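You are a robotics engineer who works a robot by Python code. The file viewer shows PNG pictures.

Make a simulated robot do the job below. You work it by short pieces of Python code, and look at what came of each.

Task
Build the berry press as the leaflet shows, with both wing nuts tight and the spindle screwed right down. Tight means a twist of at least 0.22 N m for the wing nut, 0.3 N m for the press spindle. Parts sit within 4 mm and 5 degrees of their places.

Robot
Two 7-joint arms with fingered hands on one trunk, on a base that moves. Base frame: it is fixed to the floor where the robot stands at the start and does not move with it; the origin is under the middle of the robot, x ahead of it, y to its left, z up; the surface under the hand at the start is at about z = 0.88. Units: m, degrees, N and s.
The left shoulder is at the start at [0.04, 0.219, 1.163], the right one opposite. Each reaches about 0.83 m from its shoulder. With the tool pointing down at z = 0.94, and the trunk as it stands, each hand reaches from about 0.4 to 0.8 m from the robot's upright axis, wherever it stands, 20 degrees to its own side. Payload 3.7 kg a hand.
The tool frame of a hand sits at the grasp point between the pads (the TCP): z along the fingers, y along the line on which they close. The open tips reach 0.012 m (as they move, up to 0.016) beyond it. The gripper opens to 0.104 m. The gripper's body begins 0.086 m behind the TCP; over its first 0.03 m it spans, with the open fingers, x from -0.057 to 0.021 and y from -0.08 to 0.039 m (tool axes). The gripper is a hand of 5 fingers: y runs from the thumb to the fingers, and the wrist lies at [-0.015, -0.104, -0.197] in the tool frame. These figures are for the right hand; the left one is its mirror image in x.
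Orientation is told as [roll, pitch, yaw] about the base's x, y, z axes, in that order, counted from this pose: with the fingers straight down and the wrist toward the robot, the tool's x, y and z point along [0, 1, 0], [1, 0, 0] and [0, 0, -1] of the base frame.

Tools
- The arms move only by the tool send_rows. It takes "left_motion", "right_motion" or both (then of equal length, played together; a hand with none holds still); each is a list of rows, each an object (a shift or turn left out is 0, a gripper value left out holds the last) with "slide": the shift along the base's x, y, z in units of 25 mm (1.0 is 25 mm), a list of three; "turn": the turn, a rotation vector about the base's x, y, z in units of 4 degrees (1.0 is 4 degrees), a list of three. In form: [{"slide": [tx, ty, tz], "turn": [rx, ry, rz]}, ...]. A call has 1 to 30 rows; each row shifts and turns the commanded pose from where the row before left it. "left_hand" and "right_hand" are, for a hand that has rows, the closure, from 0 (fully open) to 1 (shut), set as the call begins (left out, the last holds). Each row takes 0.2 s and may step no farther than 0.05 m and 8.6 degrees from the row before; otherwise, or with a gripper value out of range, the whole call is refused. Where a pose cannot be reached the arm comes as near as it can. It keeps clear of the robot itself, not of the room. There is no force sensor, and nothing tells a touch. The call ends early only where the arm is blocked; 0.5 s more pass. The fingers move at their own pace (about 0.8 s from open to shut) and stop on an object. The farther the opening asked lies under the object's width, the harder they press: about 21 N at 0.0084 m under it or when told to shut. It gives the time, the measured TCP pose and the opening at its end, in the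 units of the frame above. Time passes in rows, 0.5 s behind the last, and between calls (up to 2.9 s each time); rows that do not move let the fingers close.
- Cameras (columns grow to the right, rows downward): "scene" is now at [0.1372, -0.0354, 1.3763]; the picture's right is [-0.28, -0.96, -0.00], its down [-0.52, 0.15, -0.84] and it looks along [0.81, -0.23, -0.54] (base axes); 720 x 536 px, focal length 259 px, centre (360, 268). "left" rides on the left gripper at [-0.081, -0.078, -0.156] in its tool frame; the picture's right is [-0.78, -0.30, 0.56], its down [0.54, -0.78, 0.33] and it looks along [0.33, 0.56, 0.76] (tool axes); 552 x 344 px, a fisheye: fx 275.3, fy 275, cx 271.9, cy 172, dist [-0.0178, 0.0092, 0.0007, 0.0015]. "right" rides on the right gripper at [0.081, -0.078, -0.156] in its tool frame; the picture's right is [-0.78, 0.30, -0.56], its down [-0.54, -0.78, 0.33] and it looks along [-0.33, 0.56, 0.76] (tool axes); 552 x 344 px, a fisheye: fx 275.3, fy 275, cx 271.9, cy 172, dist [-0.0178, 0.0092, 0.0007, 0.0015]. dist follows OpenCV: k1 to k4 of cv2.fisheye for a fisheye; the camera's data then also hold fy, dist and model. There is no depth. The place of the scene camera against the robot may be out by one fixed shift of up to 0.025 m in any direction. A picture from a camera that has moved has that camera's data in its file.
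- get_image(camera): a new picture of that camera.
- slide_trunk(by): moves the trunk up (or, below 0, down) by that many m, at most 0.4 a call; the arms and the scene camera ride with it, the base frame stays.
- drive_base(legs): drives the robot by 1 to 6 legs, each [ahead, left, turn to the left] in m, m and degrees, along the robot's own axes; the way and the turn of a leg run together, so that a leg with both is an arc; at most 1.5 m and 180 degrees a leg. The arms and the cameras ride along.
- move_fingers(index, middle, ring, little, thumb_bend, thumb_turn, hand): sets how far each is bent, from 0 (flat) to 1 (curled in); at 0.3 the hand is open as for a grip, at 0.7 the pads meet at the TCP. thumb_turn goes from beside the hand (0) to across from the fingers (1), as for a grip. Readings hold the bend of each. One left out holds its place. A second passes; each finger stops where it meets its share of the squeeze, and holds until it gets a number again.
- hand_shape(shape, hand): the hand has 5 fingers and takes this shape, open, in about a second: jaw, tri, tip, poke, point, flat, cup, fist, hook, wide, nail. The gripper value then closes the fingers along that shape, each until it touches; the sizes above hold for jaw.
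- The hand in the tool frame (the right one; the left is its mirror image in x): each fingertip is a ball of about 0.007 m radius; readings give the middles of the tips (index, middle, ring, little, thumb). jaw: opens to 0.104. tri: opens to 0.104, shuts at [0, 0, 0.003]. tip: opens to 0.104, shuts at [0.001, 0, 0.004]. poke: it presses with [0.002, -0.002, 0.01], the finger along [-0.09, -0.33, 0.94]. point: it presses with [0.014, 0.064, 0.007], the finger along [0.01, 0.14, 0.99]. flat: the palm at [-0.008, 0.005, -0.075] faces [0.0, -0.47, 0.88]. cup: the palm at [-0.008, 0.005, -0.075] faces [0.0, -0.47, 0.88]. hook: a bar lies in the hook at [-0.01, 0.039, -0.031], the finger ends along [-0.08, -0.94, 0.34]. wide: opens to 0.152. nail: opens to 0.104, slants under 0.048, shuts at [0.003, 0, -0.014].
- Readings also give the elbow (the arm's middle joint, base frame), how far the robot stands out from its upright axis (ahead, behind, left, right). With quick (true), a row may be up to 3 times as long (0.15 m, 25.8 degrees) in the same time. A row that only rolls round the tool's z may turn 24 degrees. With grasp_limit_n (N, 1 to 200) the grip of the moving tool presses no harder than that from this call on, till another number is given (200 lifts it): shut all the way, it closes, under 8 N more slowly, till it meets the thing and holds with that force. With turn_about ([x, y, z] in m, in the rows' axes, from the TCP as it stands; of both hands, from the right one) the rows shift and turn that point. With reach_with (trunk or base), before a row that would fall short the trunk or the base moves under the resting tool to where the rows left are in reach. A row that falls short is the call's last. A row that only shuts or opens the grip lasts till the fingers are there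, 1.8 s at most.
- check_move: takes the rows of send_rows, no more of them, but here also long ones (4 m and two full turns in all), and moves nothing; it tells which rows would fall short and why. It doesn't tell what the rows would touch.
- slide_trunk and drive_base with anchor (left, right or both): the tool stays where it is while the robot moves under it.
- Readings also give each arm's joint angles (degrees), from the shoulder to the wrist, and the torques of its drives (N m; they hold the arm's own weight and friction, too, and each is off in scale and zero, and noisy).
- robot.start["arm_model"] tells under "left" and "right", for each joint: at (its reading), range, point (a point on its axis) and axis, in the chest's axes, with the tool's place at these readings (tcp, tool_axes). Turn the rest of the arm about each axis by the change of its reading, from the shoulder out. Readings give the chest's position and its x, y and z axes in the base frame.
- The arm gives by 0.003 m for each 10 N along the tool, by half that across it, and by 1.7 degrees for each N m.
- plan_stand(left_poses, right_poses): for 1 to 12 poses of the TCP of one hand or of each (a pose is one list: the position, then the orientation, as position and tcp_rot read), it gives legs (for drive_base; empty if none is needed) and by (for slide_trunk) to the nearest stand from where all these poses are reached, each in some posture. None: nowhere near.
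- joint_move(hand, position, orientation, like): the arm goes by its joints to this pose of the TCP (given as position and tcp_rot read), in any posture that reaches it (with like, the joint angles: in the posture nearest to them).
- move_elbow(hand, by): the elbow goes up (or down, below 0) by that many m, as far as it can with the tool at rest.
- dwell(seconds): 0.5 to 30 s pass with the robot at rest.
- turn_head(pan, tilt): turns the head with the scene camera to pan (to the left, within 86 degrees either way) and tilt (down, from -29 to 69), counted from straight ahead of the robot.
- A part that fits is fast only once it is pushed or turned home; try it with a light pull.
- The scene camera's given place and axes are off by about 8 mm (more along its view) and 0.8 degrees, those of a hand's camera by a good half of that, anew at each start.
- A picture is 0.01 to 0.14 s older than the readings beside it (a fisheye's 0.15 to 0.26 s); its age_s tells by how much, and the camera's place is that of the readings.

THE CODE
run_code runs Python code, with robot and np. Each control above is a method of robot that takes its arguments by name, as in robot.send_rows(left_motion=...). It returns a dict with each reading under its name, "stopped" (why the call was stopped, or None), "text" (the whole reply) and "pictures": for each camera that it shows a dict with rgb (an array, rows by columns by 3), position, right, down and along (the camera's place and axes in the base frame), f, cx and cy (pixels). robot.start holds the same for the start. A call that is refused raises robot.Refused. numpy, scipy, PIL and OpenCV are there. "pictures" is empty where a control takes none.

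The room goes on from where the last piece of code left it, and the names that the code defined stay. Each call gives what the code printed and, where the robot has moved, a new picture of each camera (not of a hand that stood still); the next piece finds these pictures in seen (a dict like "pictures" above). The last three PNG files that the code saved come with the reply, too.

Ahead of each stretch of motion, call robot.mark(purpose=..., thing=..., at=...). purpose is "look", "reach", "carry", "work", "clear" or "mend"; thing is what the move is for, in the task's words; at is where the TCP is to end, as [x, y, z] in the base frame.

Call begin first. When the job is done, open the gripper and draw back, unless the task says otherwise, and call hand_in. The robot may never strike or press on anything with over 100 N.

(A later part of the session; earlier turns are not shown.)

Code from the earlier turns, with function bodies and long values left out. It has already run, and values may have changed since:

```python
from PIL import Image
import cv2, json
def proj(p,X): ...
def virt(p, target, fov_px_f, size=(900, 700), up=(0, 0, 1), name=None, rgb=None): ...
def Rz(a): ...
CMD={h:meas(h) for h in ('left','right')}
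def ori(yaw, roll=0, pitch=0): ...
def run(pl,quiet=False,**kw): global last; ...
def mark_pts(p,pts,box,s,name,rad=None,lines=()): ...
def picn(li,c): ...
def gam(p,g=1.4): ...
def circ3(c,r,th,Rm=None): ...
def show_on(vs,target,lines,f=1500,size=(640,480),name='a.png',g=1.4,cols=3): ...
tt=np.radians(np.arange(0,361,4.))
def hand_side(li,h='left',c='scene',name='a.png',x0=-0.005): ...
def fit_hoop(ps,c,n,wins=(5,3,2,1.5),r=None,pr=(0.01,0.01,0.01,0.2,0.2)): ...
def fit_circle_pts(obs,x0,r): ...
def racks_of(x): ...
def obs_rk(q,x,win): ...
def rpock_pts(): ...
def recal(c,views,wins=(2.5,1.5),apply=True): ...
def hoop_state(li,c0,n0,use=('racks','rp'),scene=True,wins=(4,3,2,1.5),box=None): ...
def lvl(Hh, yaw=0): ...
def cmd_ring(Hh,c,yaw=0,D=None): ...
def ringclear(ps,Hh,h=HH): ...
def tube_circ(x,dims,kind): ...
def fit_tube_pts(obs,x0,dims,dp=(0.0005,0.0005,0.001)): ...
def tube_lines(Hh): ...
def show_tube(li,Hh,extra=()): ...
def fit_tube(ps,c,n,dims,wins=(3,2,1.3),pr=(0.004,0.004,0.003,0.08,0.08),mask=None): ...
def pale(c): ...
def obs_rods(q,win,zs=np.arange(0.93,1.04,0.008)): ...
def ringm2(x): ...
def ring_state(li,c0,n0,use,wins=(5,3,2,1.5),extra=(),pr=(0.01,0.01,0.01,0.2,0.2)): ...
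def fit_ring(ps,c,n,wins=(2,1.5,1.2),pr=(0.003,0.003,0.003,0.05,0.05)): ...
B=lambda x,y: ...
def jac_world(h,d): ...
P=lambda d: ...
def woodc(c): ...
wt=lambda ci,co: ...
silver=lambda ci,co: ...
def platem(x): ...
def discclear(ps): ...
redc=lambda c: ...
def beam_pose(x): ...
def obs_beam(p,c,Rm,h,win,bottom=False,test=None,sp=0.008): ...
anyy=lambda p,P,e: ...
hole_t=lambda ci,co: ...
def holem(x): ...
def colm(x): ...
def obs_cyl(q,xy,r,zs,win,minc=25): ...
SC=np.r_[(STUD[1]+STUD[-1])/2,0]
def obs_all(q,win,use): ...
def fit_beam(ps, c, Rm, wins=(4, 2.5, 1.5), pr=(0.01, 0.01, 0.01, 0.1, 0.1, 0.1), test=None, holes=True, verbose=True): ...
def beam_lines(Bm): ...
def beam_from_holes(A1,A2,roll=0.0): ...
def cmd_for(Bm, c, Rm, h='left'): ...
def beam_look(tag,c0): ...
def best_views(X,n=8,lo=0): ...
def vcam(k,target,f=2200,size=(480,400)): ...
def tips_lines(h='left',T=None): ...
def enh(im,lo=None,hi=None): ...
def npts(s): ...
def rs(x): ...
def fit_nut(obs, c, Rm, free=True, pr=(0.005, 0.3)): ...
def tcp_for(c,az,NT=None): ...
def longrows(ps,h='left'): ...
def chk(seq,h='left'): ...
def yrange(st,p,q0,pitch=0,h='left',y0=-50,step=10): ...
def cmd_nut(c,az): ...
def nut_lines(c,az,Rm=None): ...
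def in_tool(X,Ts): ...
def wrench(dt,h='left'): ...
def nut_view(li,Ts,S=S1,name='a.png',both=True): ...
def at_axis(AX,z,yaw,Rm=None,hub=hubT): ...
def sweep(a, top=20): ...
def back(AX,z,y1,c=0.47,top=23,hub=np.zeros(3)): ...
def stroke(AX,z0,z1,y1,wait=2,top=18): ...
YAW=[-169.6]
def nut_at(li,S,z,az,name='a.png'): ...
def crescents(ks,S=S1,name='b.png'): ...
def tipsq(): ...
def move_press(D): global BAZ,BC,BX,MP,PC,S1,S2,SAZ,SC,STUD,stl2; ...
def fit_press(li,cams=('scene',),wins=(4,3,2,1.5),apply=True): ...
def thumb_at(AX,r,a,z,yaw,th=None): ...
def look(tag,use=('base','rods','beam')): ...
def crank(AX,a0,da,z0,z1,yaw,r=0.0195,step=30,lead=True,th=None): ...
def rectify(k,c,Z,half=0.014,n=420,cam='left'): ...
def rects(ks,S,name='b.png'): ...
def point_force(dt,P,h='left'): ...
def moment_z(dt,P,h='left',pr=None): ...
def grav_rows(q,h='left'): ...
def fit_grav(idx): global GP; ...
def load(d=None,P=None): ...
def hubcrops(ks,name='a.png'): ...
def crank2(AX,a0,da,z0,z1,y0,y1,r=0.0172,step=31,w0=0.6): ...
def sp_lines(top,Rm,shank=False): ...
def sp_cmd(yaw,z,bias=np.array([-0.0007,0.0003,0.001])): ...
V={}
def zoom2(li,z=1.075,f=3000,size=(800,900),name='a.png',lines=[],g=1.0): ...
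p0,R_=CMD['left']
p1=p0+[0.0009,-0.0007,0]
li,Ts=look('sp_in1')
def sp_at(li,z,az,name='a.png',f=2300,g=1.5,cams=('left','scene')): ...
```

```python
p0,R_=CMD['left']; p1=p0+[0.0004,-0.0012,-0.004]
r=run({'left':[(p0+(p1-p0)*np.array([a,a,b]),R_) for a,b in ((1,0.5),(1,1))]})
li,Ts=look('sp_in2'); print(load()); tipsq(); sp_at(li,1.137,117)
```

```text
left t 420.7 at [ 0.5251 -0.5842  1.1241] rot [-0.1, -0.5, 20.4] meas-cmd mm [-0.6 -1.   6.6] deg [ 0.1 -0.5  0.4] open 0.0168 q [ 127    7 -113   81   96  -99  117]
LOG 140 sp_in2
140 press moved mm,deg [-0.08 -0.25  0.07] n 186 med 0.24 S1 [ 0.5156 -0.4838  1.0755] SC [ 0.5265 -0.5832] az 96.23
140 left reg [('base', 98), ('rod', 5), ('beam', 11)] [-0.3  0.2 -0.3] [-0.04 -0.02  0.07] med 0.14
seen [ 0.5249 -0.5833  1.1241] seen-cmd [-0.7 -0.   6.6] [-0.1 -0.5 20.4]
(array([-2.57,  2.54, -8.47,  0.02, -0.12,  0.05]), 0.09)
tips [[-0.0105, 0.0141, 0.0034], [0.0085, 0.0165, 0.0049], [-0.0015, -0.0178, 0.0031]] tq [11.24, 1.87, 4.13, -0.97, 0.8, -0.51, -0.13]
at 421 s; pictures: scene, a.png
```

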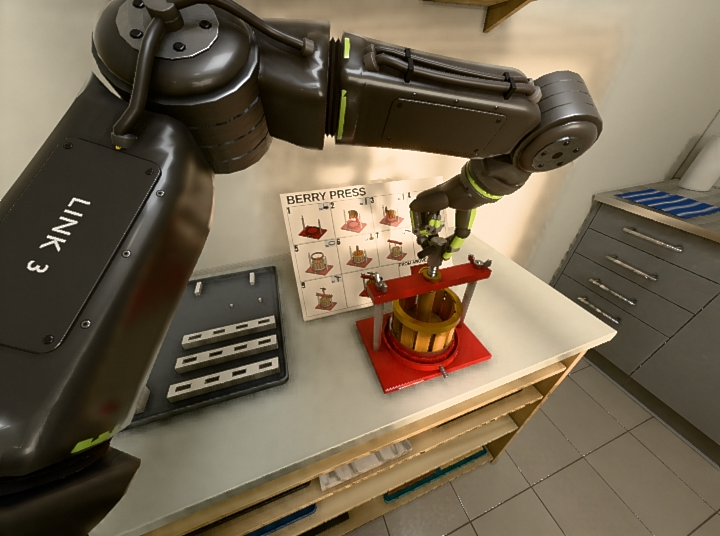

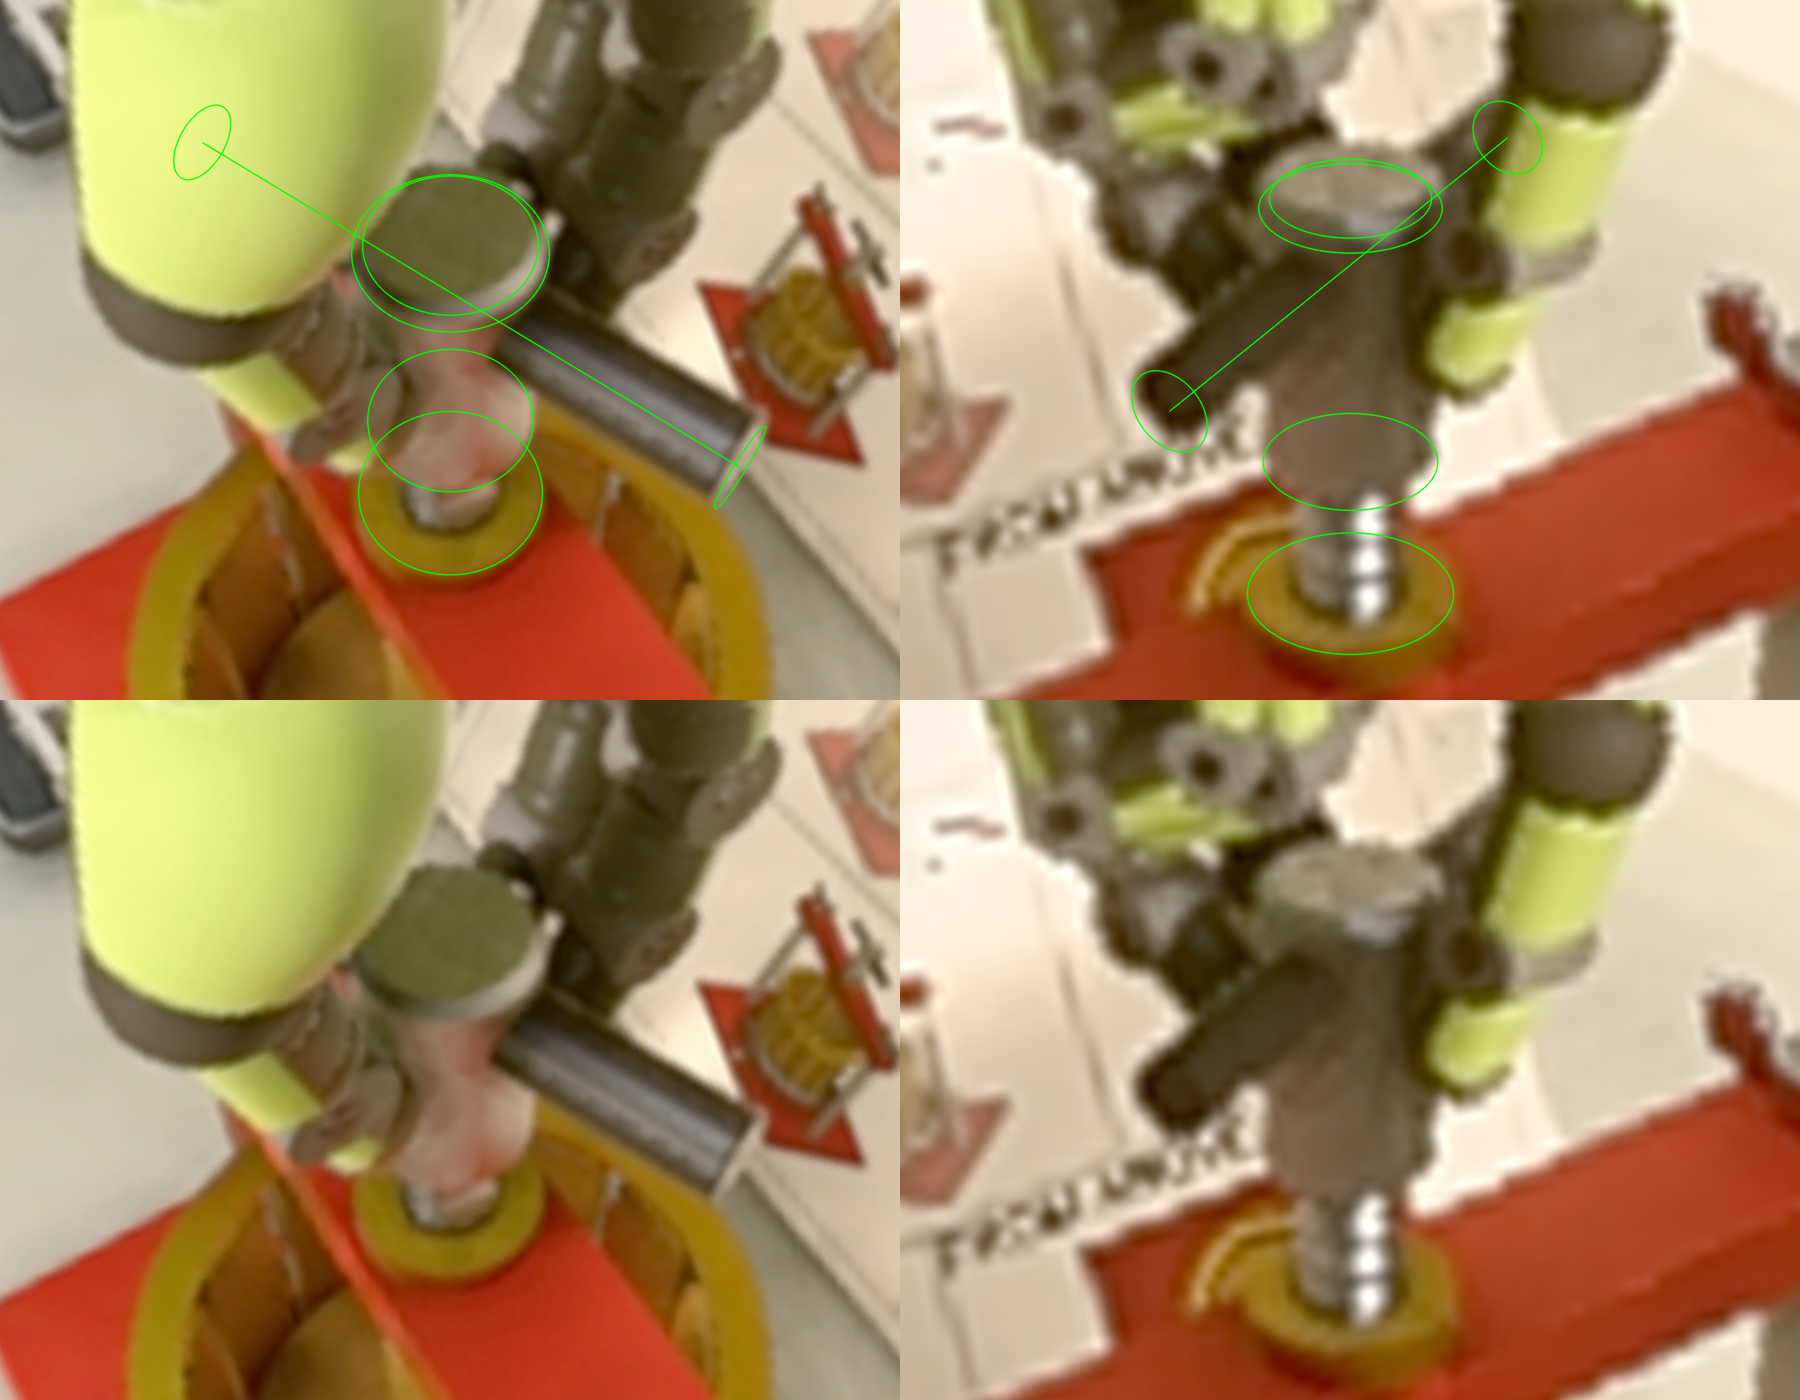

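```python
HUBS=np.array([0.0,0.0015,0.0]); AX=np.array([0.5274,-0.5829])
def stroke_s(z0,z1,y1,wait=0,top=18,hub=HUBS):
    y0=YAW[0]; A=sweep(y1-y0,top)
    return [at_axis(AX,z0,y0,hub=hub)]*wait+[at_axis(AX,z0+(z1-z0)*a/A[-1],y0+a,hub=hub) for a in A]
L=stroke_s(1.1175,1.1172,-148)
print(len(L),np.round((L[0][0]-CMD['left'][0])*1000,2),chk(L))
```

```text
12 [ 0.3  -0.06 -0.01] ['every row is in reach']
at 421 s; pictures: scene
```

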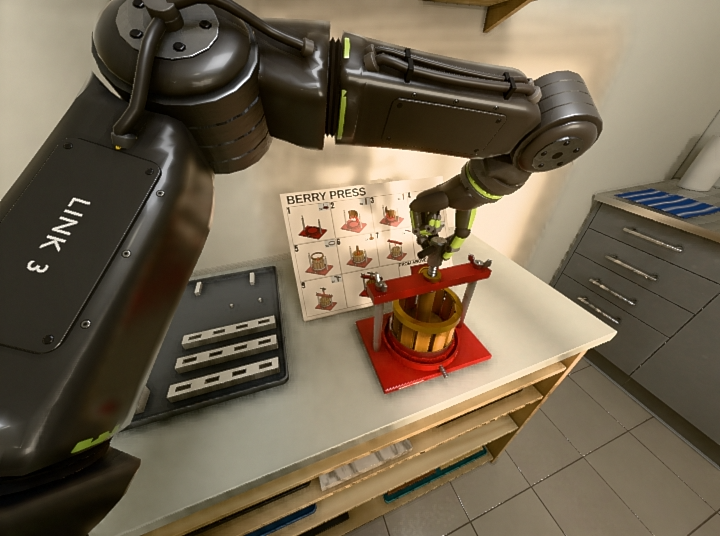

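```python
robot.mark(purpose='work',thing='press spindle',at=[float(v) for v in L[-1][0]])
r=run({'left':L}); YAW[0]=-148
li,Ts=look('sp_st1'); print(load()); tipsq(); sp_at(li,1.138,117-168)
```

```text
left t 423.5 at [ 0.5279 -0.5829  1.1199] rot [0.2, -0.4, -147.8] meas-cmd mm [-0.8 -0.8  2.7] deg [-0.4  0.2  0.2] open 0.0169 q [103  20 -82  55 129 -96 -70]
LOG 141 sp_st1
141 press moved mm,deg [-0.03 -0.21  0.17] n 185 med 0.25 S1 [ 0.5155 -0.4837  1.0755] SC [ 0.5265 -0.5831] az 96.33
141 left reg [('base', 55), ('rod', 1), ('rod', 8)] [ 0.3  1.1 -0.8] [-0.22  0.05  0.  ] med 0.35
seen [ 0.5288 -0.5811  1.1207] seen-cmd [0.2 1.  3.5] [   0.3   -0.2 -147.7]
(array([ 1.91,  0.49, -3.16, -0.02,  0.07, -0.09]), 0.09)
tips [[-0.0095, 0.0146, 0.0036], [0.0084, 0.0158, 0.004], [-0.0008, -0.0156, 0.0023]] tq [16.55, 0.86, 5.97, -1.25, 0.17, 0.15, -0.12]
at 424 s; pictures: scene, left, a.png
```

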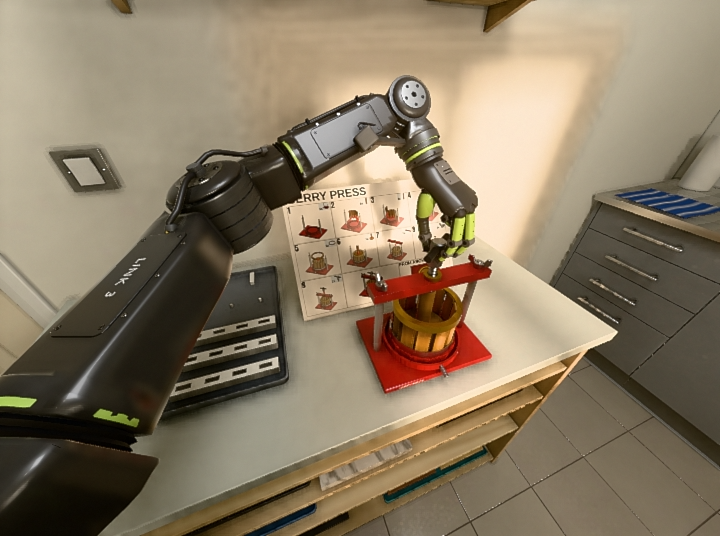

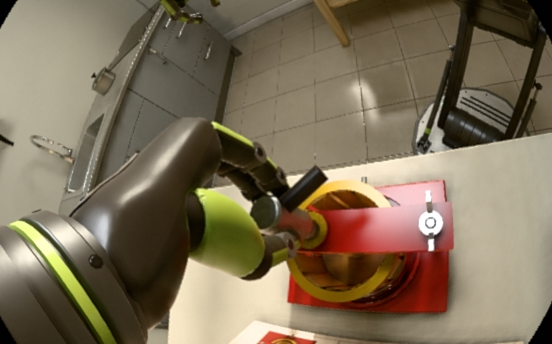

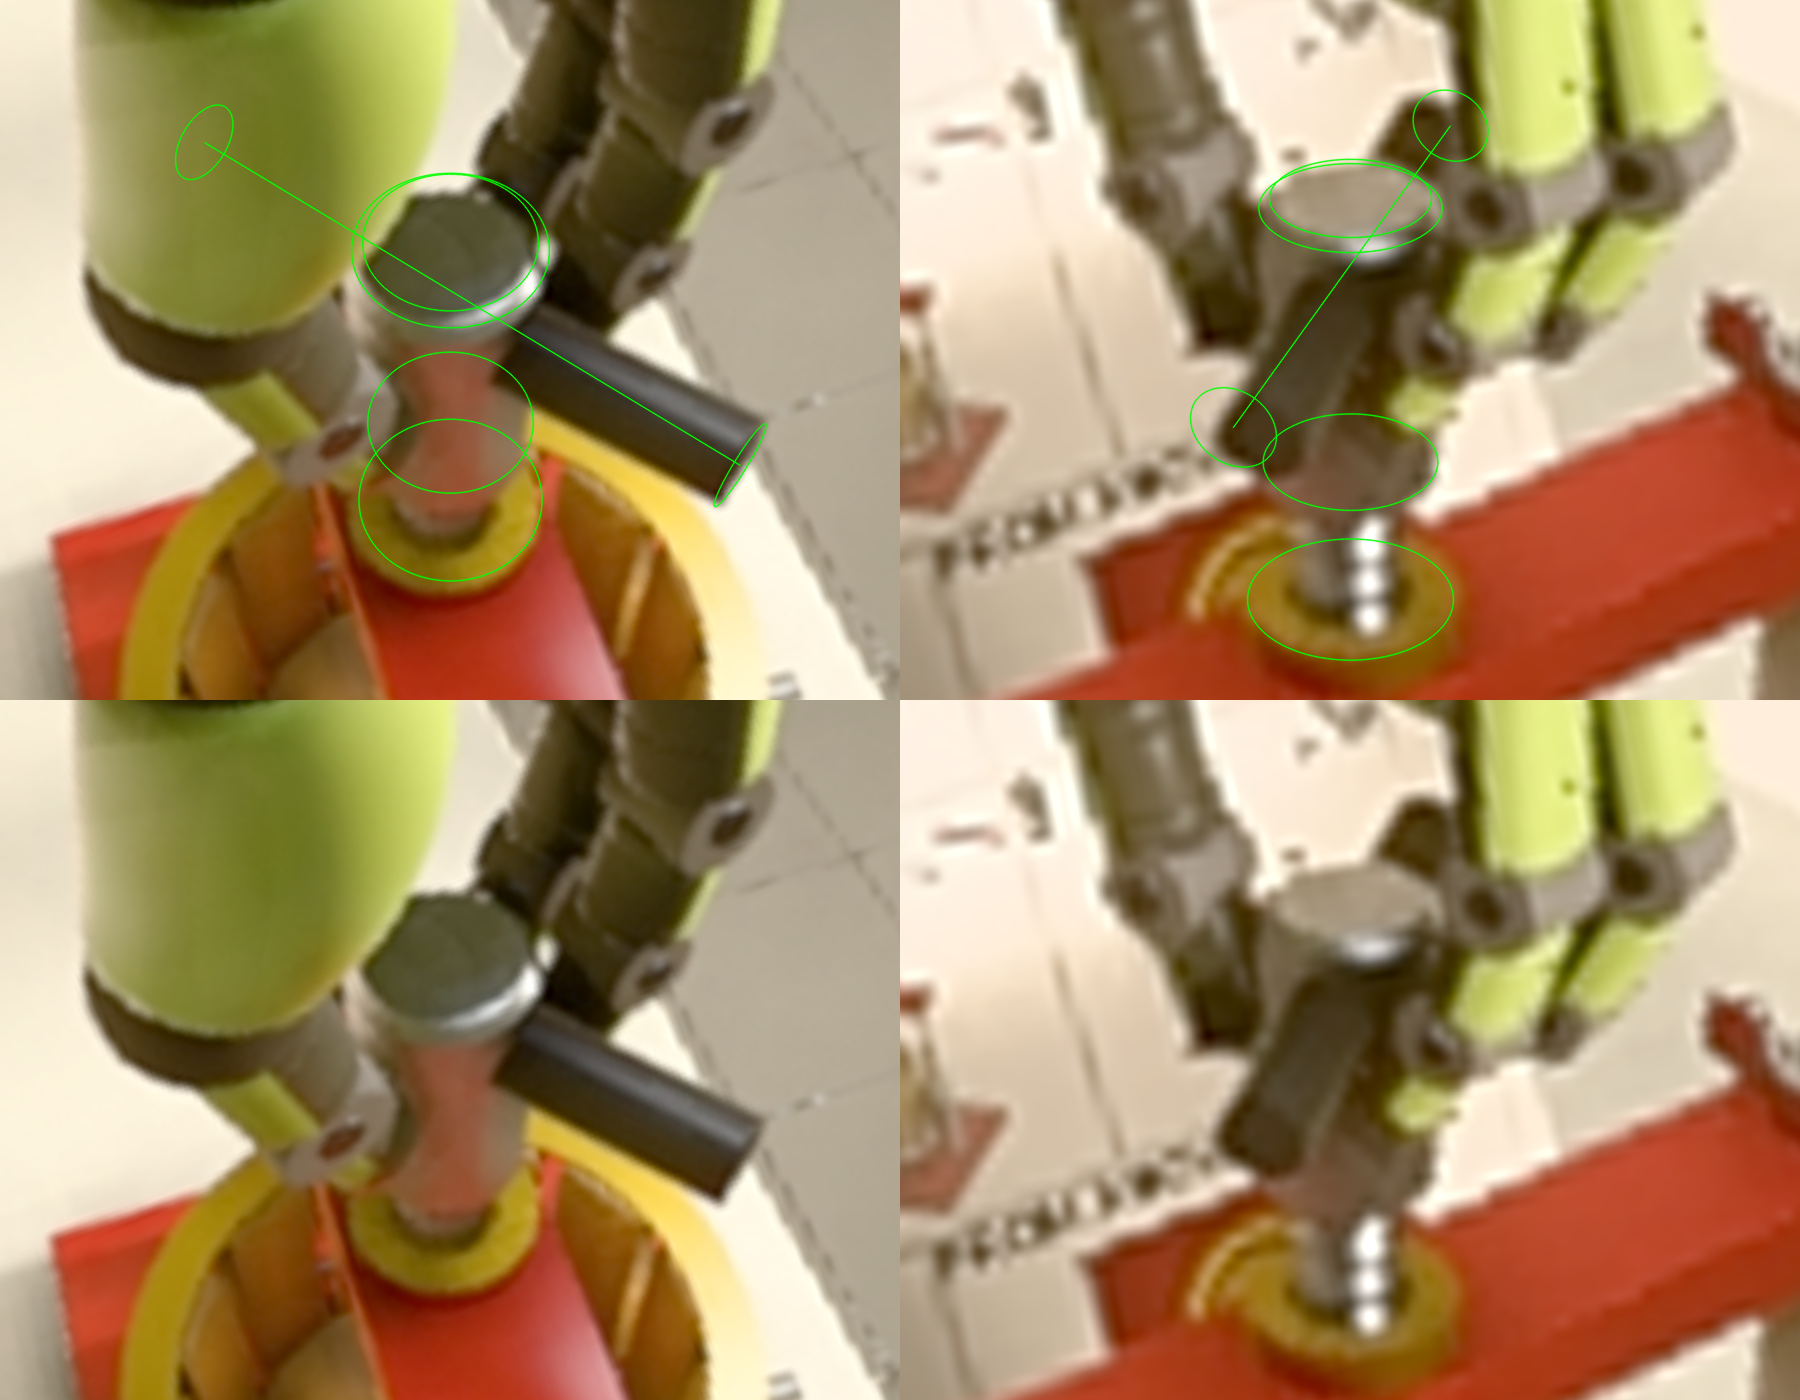

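```python
THS=np.array([0.0002,-0.049,0.0025]); AXC=np.array(SC[:2])-np.array([-0.001,0.0002])
def crank_s(a0,da,z0,z1,y0,y1,r=0.034,step=31,w0=0.6,w1=0.4):
    n=int(np.ceil(abs(da)/step))+1; w=np.ones(n); w[0]=w0; w[-1]=w1; f=np.cumsum(w)/w.sum()
    return [thumb_at(AXC,r,a0+da*t,z0+(z1-z0)*t,y0+(y1-y0)*t,th=THS) for t in f]
p0,R_=CMD['left']
lead=[(p0+[0,0,0.003],R_),(p0+[0,0,0.007],R_),thumb_at(AXC,0.045,22,1.126,-146,th=THS),thumb_at(AXC,0.038,2,1.126,-143,th=THS),thumb_at(AXC,0.034,-22,1.126,-139,th=THS)]
L=lead+crank_s(-22,-720,1.126,1.126-0.011,-139,-60,w0=0.9)
print(len(L),chk(L))
P=np.array([CMD['left'][0]]+[l[0] for l in L]); print(np.round(np.linalg.norm(np.diff(P,axis=0),axis=1)*1000,1))
for p,R in L[::2]:
    F=[p+R@np.array([x,0.048,0.003]) for x in (-0.009,0.009)]
    print(np.round(p,3),round(min(np.linalg.norm(f[:2]-AXC) for f in F),3),np.round(F[0][:2],3))
```

```text
30 ['every row is in reach']
[ 3.   4.  11.5 17.8 17.3 16.4 16.7 15.3 14.6 15.  16.2 17.8 19.2 20.  20.1 19.5 18.2 16.6 15.3 14.6 15.  16.3 17.8 19.2 20.  20.1 19.4 18.1 16.5  6.3]
[ 0.529 -0.582  1.12 ] 0.047 [ 0.483 -0.6  ]
[ 0.529 -0.594  1.126] 0.053 [ 0.484 -0.613]
[ 0.522 -0.628  1.126] 0.084 [ 0.48  -0.653]
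[ 0.501 -0.652  1.125] 0.118 [ 0.462 -0.681]
[ 0.473 -0.645  1.124] 0.13 [ 0.438 -0.679]
[ 0.47  -0.616  1.123] 0.107 [ 0.439 -0.653]
[ 0.5   -0.595  1.122] 0.071 [ 0.473 -0.636]
[ 0.537 -0.606  1.122] 0.067 [ 0.515 -0.649]
[ 0.551 -0.64   1.121] 0.103 [ 0.534 -0.685]
[ 0.534 -0.665  1.12 ] 0.129 [ 0.521 -0.712]
[ 0.506 -0.657  1.119] 0.122 [ 0.5   -0.705]
[ 0.502 -0.624  1.118] 0.088 [ 0.501 -0.673]
[ 0.53  -0.598  1.117] 0.063 [ 0.534 -0.647]
[ 0.568 -0.603  1.116] 0.084 [ 0.578 -0.651]
[ 0.584 -0.632  1.115] 0.12 [ 0.6   -0.679]
at 424 s; pictures: scene
```

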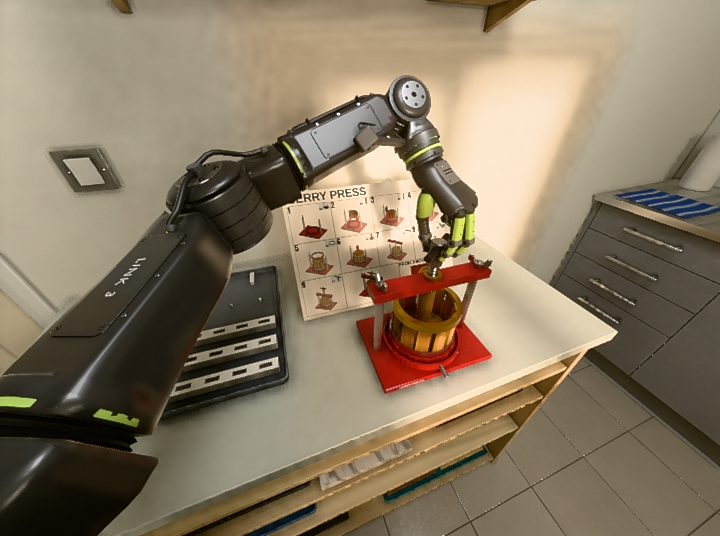

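```python
robot.mark(purpose='work',thing='press spindle',at=[float(v) for v in L[-1][0]])
r=run({'left':L},left_hand=0.2); YAW[0]=-60
li,Ts=look('sp_cr1'); print(load(P=np.r_[SC[:2],1.115])); tipsq(); sp_at(li,1.1265,-44,f=1900)
```

```text
left t 430.0 at [ 0.5832 -0.6362  1.1146] rot [0.0, -0.3, -59.9] meas-cmd mm [-0.2  2.2 -0.4] deg [-0.3 -0.2  0.1] open 0.0817 q [ 118   23 -106   77   98  -58   29]
LOG 142 sp_cr1
142 press moved mm,deg [-0.22 -0.43  0.15] n 172 med 0.21 S1 [ 0.5153 -0.4839  1.0755] SC [ 0.5263 -0.5833] az 96.31
142 left reg [('base', 55), ('rod', 5), ('beam', 14)] [-1.1  0.6  0.6] [ 0.   -0.13  0.08] med 0.14
seen [ 0.5839 -0.6364  1.1148] seen-cmd [ 0.5  2.  -0.2] [  0.2  -0.2 -60.1]
(array([-0.69, -2.58, -1.85, -0.01, -0.06,  0.03]), 0.08)
tips [[-0.0088, 0.0481, 0.0047], [0.0077, 0.0474, 0.0046], [0.0036, -0.0494, 0.0022]] tq [16.96, -0.3, 7.25, -2.17, -0.09, 1.04, 0.21]
at 430 s; pictures: scene, left, a.png
```

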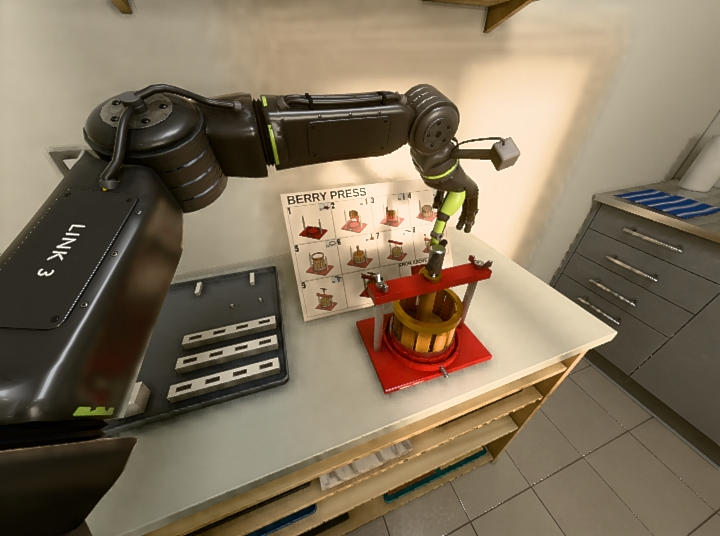

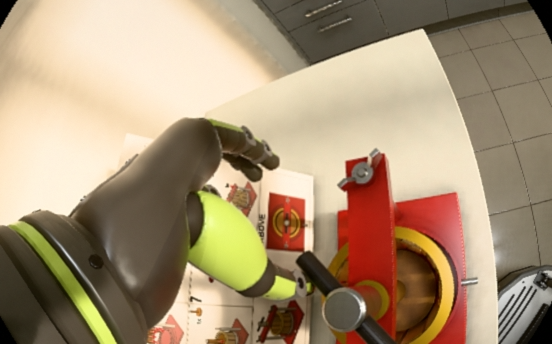

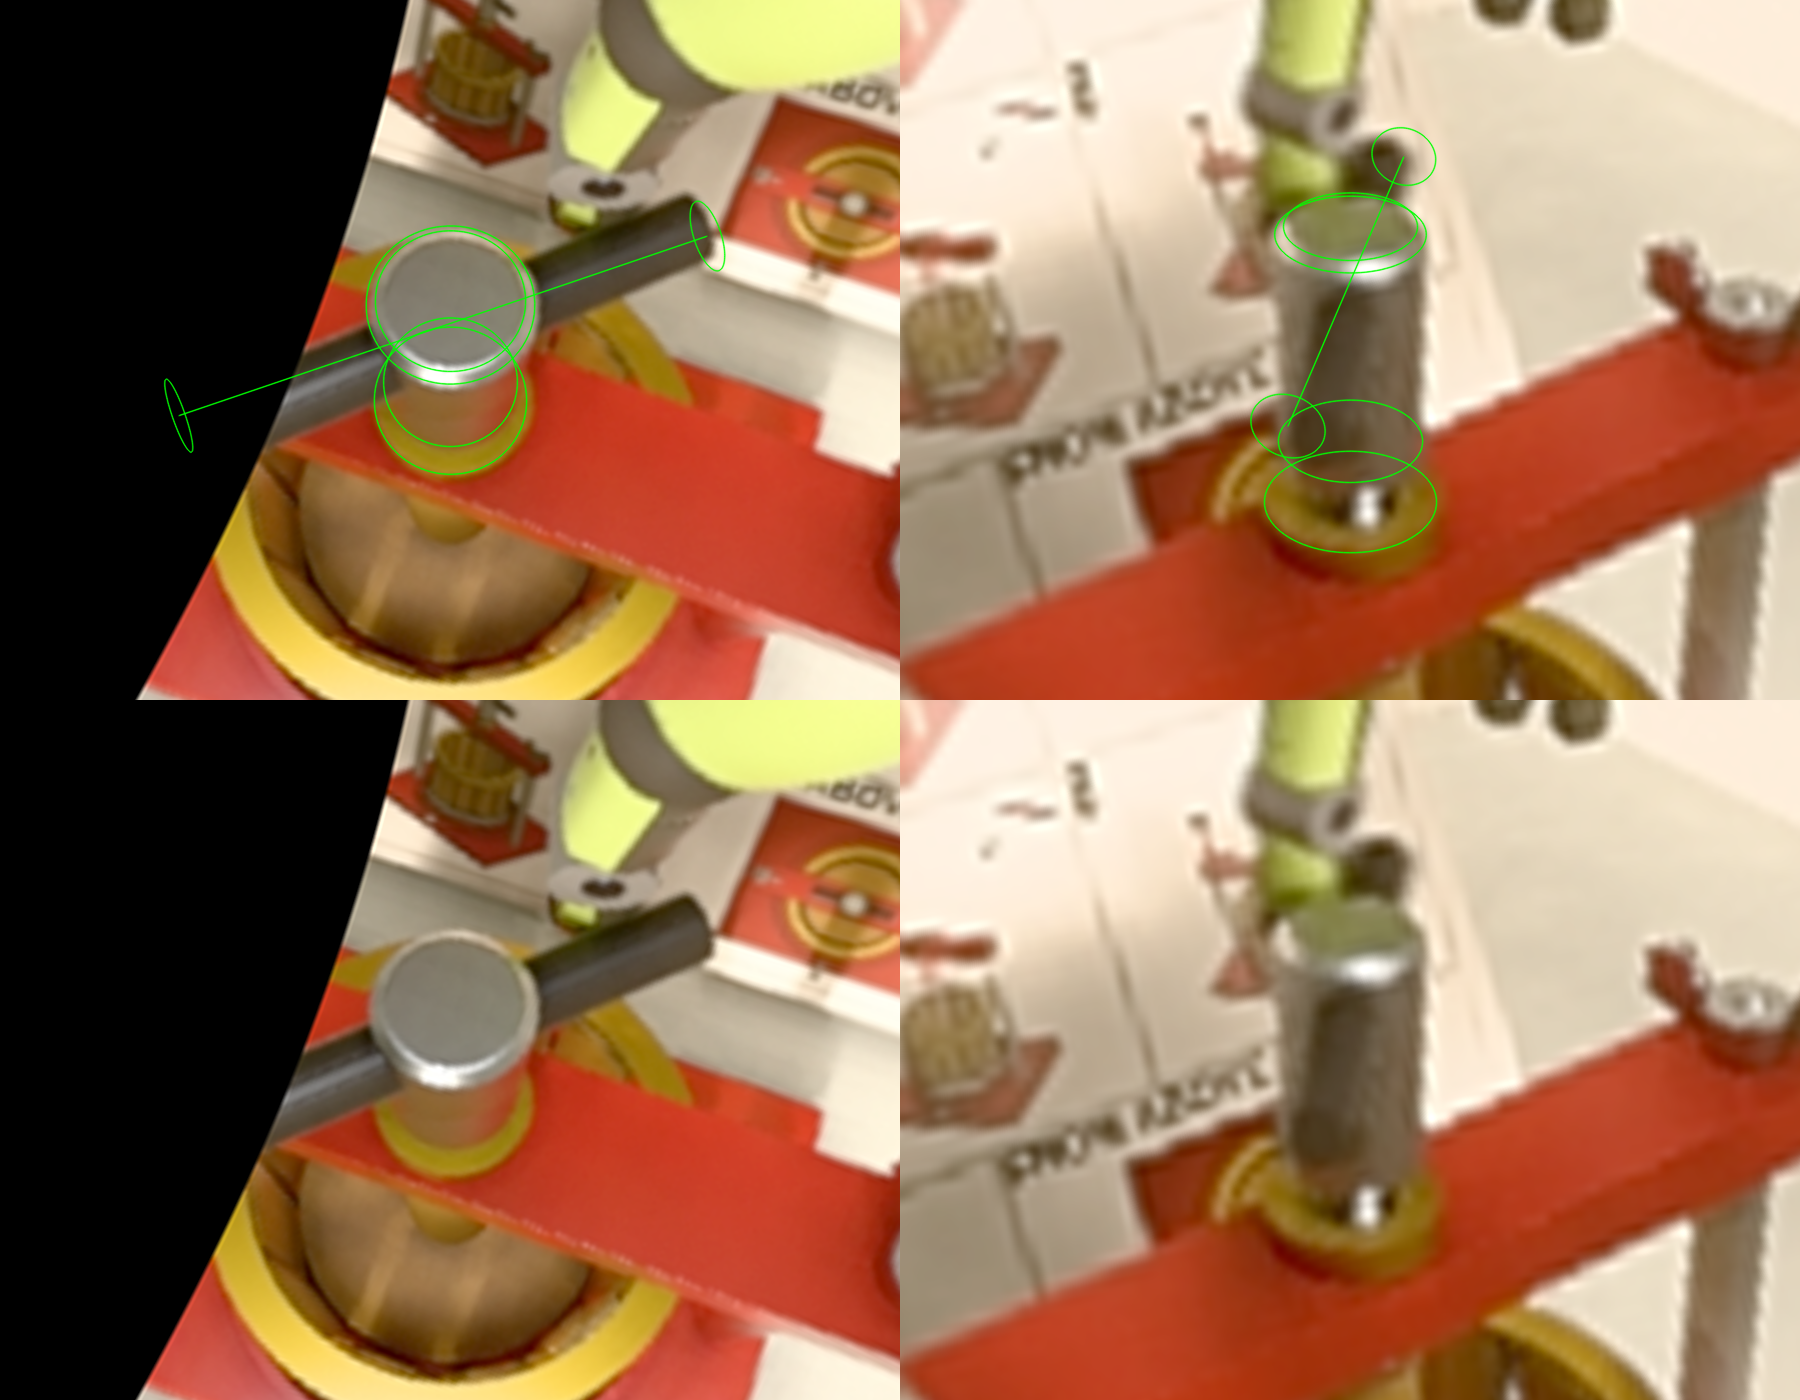

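```python
from scipy import ndimage as ndi
def side(li,c='scene',z0=1.06,z1=1.165,w=0.03,s=8000):
    # resample the picture on the upright plane through the spindle's axis that faces the camera
    p=picn(li,c); d=np.r_[SC[:2]-p['position'][:2],0]; d/=np.linalg.norm(d); rt=np.array([d[1],-d[0],0])
    U,Z=np.meshgrid(np.arange(-w,w,1/s),np.arange(z1,z0,-1/s))
    X=np.r_[SC[:2],0]+U[...,None]*rt+Z[...,None]*np.array([0,0,1.])
    uv=np.array(proj(p,X.reshape(-1,3))).reshape(U.shape+(-1,))[...,:2].astype(np.float32)
    return cv2.remap(p['rgb'],uv[...,0],uv[...,1],cv2.INTER_CUBIC),Z[:,0]
import cv2
ims=[]
for k in (137,138,139,140,141,142):
    A,Z=side(k); A=gam({'rgb':A},1.3)['rgb'].copy()
    g=A.astype(float).mean(2)[:,240+10:240+40].mean(1)
    from scipy.signal import find_peaks
    pk,_=find_peaks(g,prominence=20); print(k,np.round(Z[pk],4))
    for z in np.arange(1.06,1.165,0.01): A[int((1.165-z)*8000)-1,:25]=(0,0,255)
    ims.append(A[:,80:400])
Image.fromarray(np.hstack(ims)).save('a.png')
```

```text
137 [1.1529 1.1083 1.1026 1.0963 1.09   1.0838]
138 [1.1531 1.1383 1.0914 1.0859 1.0805 1.0748 1.0683]
139 [1.1476 1.1328 1.0813 1.0749 1.0683]
140 [1.1479 1.1328 1.0813 1.0746 1.0684]
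141 [1.1511 1.13   1.0788 1.072  1.0658]
142 [1.1454 1.1305 1.1179 1.0664]
at 430 s; pictures: a.png
```

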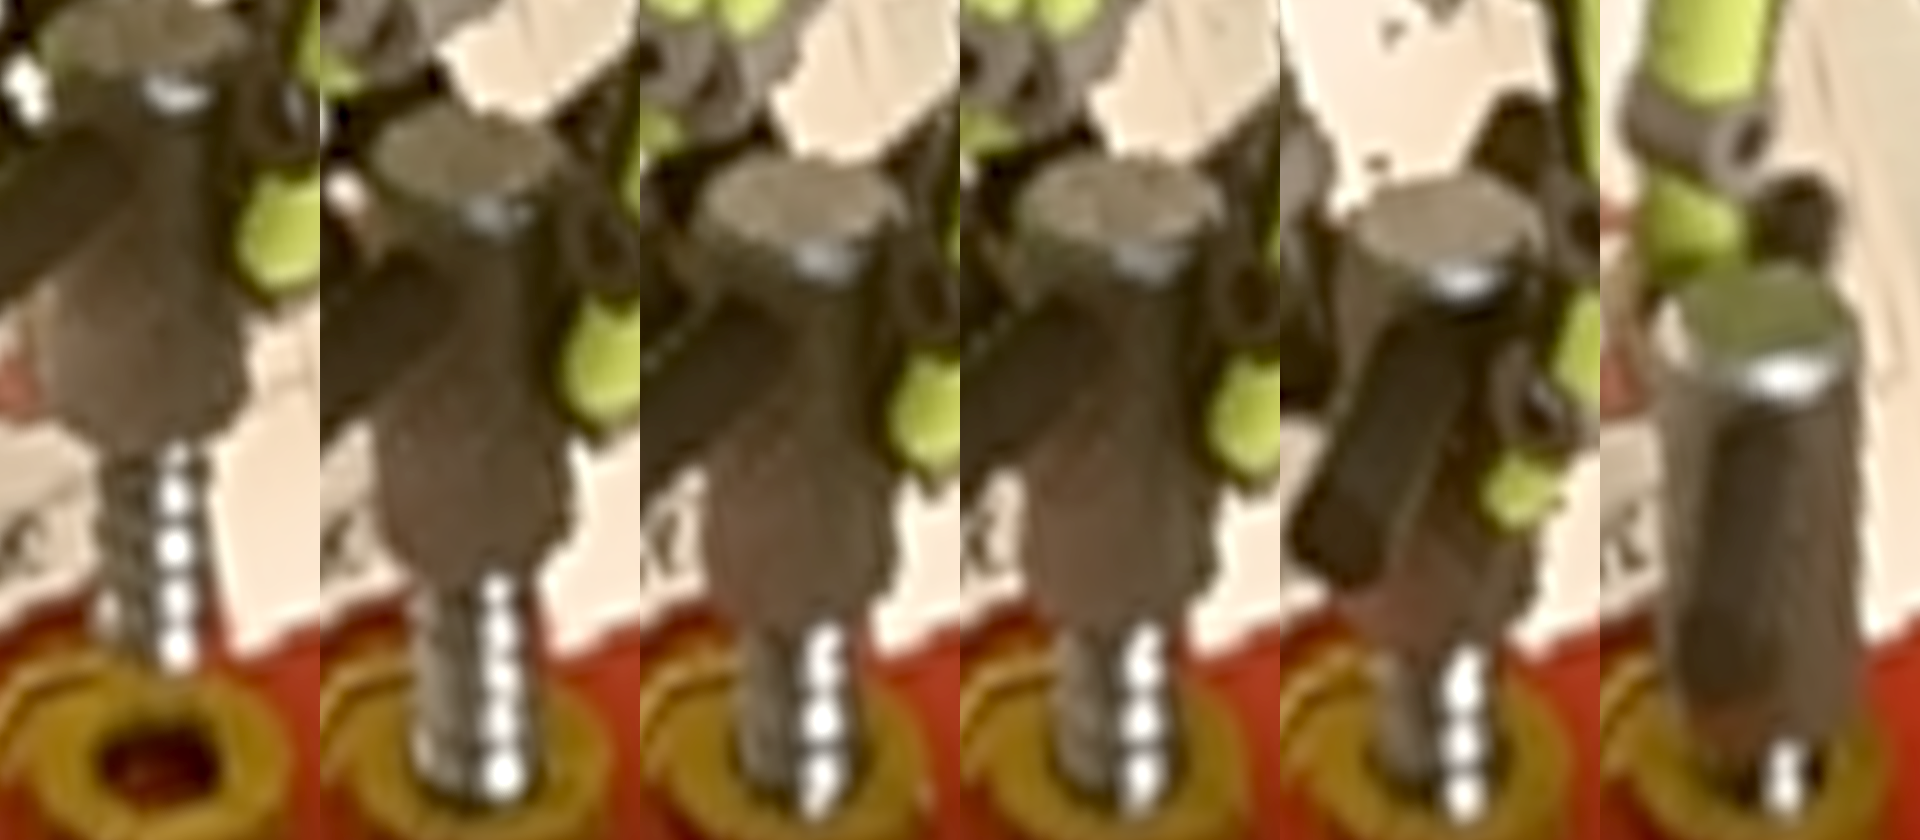

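```python
print([ (j['range']) for j in robot.start['arm_model']['left']['joints']] if 'joints' in robot.start['arm_model']['left'] else robot.start['arm_model']['left'])
for ys in ([-90,-120,-150,-160,-170,-180,-190,-200,-215],[-30,0,20,30,40,50,60,75]):
    print(chk([(np.r_[AXC,1.106],ori(y)) for y in ys]))
```

```text
{'at': [93.84, 20.4, -71.42, 94.12, 59.39, -97.04, 66.74], 'range': [[-66.0, 170.0], [-23.0, 147.0], [-147.0, 147.0], [2.0, 144.0], [-164.0, 164.0], [-115.0, 115.0], [-172.0, 172.0]], 'point': [[0.0379, 0.1525, 0.0004], [0.0379, 0.221, 0.0003], [0.1269, 0.2542, 0.0064], [0.3407, 0.3138, 0.0274], [0.3822, 0.2342, 0.0607], [0.43, 0.0529, 0.1278], [0.4632, 0.0528, 0.0839]], 'axis': [[0.0, -1.0, 0.0016], [-0.0688, 0.0016, 0.9976], [-0.9351, -0.3487, -0.0639], [0.1761, -0.3002, -0.9375], [-0.2398, 0.9106, -0.3366], [-0.732, -0.3973, -0.5534], [-0.6035, 0.0012, 0.7974]], 'slides': [False, False, False, False, False, False, False], 'tcp': [0.5348, 0.0375, -0.0692], 'tool_axes': [[-0.0013, 1.0, -0.0026], [1.0, 0.0013, 0.0021], [0.0021, -0.0026, -1.0]]}
['left hand would fall short: row 7, 8, 9 (row 7: joint 5, 6 at its end (1 is at the shoulder); short by 0.0 m and 8.0 degrees; no clear posture reaches the last pose from here; it does with the base 0.1 m ahead and 0.0 to the left; it does with the tool turned by [-17.0, -25.0, 0.0] degrees about the base axes; with reach_with the robot looks for a place from which the rows are in reach)']
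['every row is in reach']
at 430 s; pictures: scene
```

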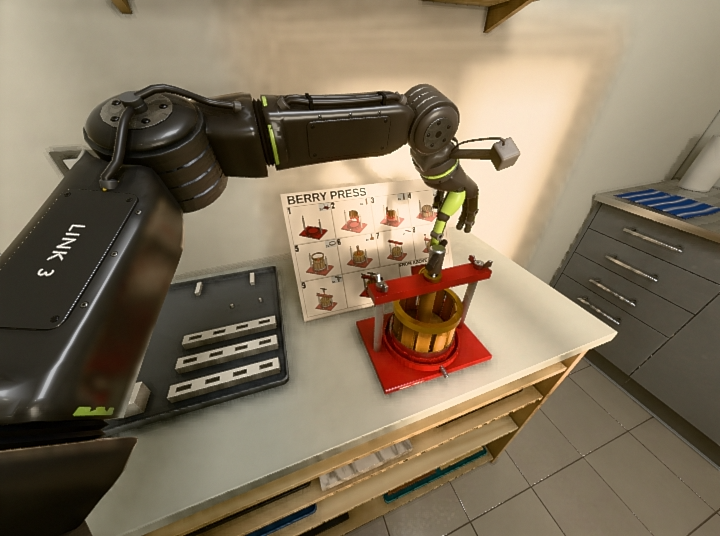

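```python
AXC=np.array(SC[:2])-np.array([-0.0005,0.0005])
n=21; w=np.ones(n); w[0]=0.45; w[-1]=0.4; w[-2]=0.8; f=np.cumsum(w)/w.sum()
L=[thumb_at(AXC,0.034+0.004*max(0,(t-0.75)/0.25),-22-600*t,1.1152-0.0098*t,-60-8*t,th=THS) for t in f]
print(len(L),chk(L)); P=np.array([CMD['left'][0]]+[l[0] for l in L]); print(np.round(np.linalg.norm(np.diff(P,axis=0),axis=1)*1000,1))
assert 'every row' in chk(L)[0]
robot.mark(purpose='work',thing='press spindle',at=[float(v) for v in L[-1][0]])
r=run({'left':L}); YAW[0]=-68
li,Ts=look('sp_cr2'); print(load(P=np.r_[SC[:2],1.105])); tipsq(); sp_at(li,1.115,83,f=1900)
```

```text
21 ['every row is in reach']
[ 8.8 18.3 18.2 18.1 18.  17.8 17.6 17.6 17.6 17.7 17.9 18.  18.2 18.3 18.2 18.3 18.5 18.8 19.  15.5  7.9]
left t 435.2 at [ 0.5325 -0.5971  1.1051] rot [-0.4, 0.0, -67.0] meas-cmd mm [-7.4 -5.8 -0.3] deg [-0.2  0.4  1. ] open 0.0831 q [ 120   32 -106   94   98  -56   30]
LOG 143 sp_cr2
143 press moved mm,deg [ 0.06 -0.25  0.12] n 181 med 0.24 S1 [ 0.5157 -0.4838  1.0755] SC [ 0.5266 -0.5832] az 96.28
143 left reg [('base', 64), ('rod', 1), ('rod', 11), ('beam', 25)] [ 1.  -0.  -0.3] [0.02 0.09 0.08] med 0.21
seen [ 0.5317 -0.596   1.1068] seen-cmd [-8.2 -4.7  1.4] [ -0.6   0.1 -67.1]
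(array([10.14, 11.85, -0.8 , -0.14,  0.1 , -0.51]), 0.08)
tips [[-0.0088, 0.0481, 0.0047], [0.0077, 0.0474, 0.0046], [-0.0162, -0.046, 0.0031]] tq [15.47, 7.57, 2.92, -4.81, -1.87, -1.69, -1.06]
at 435 s; pictures: scene, left, a.png
```

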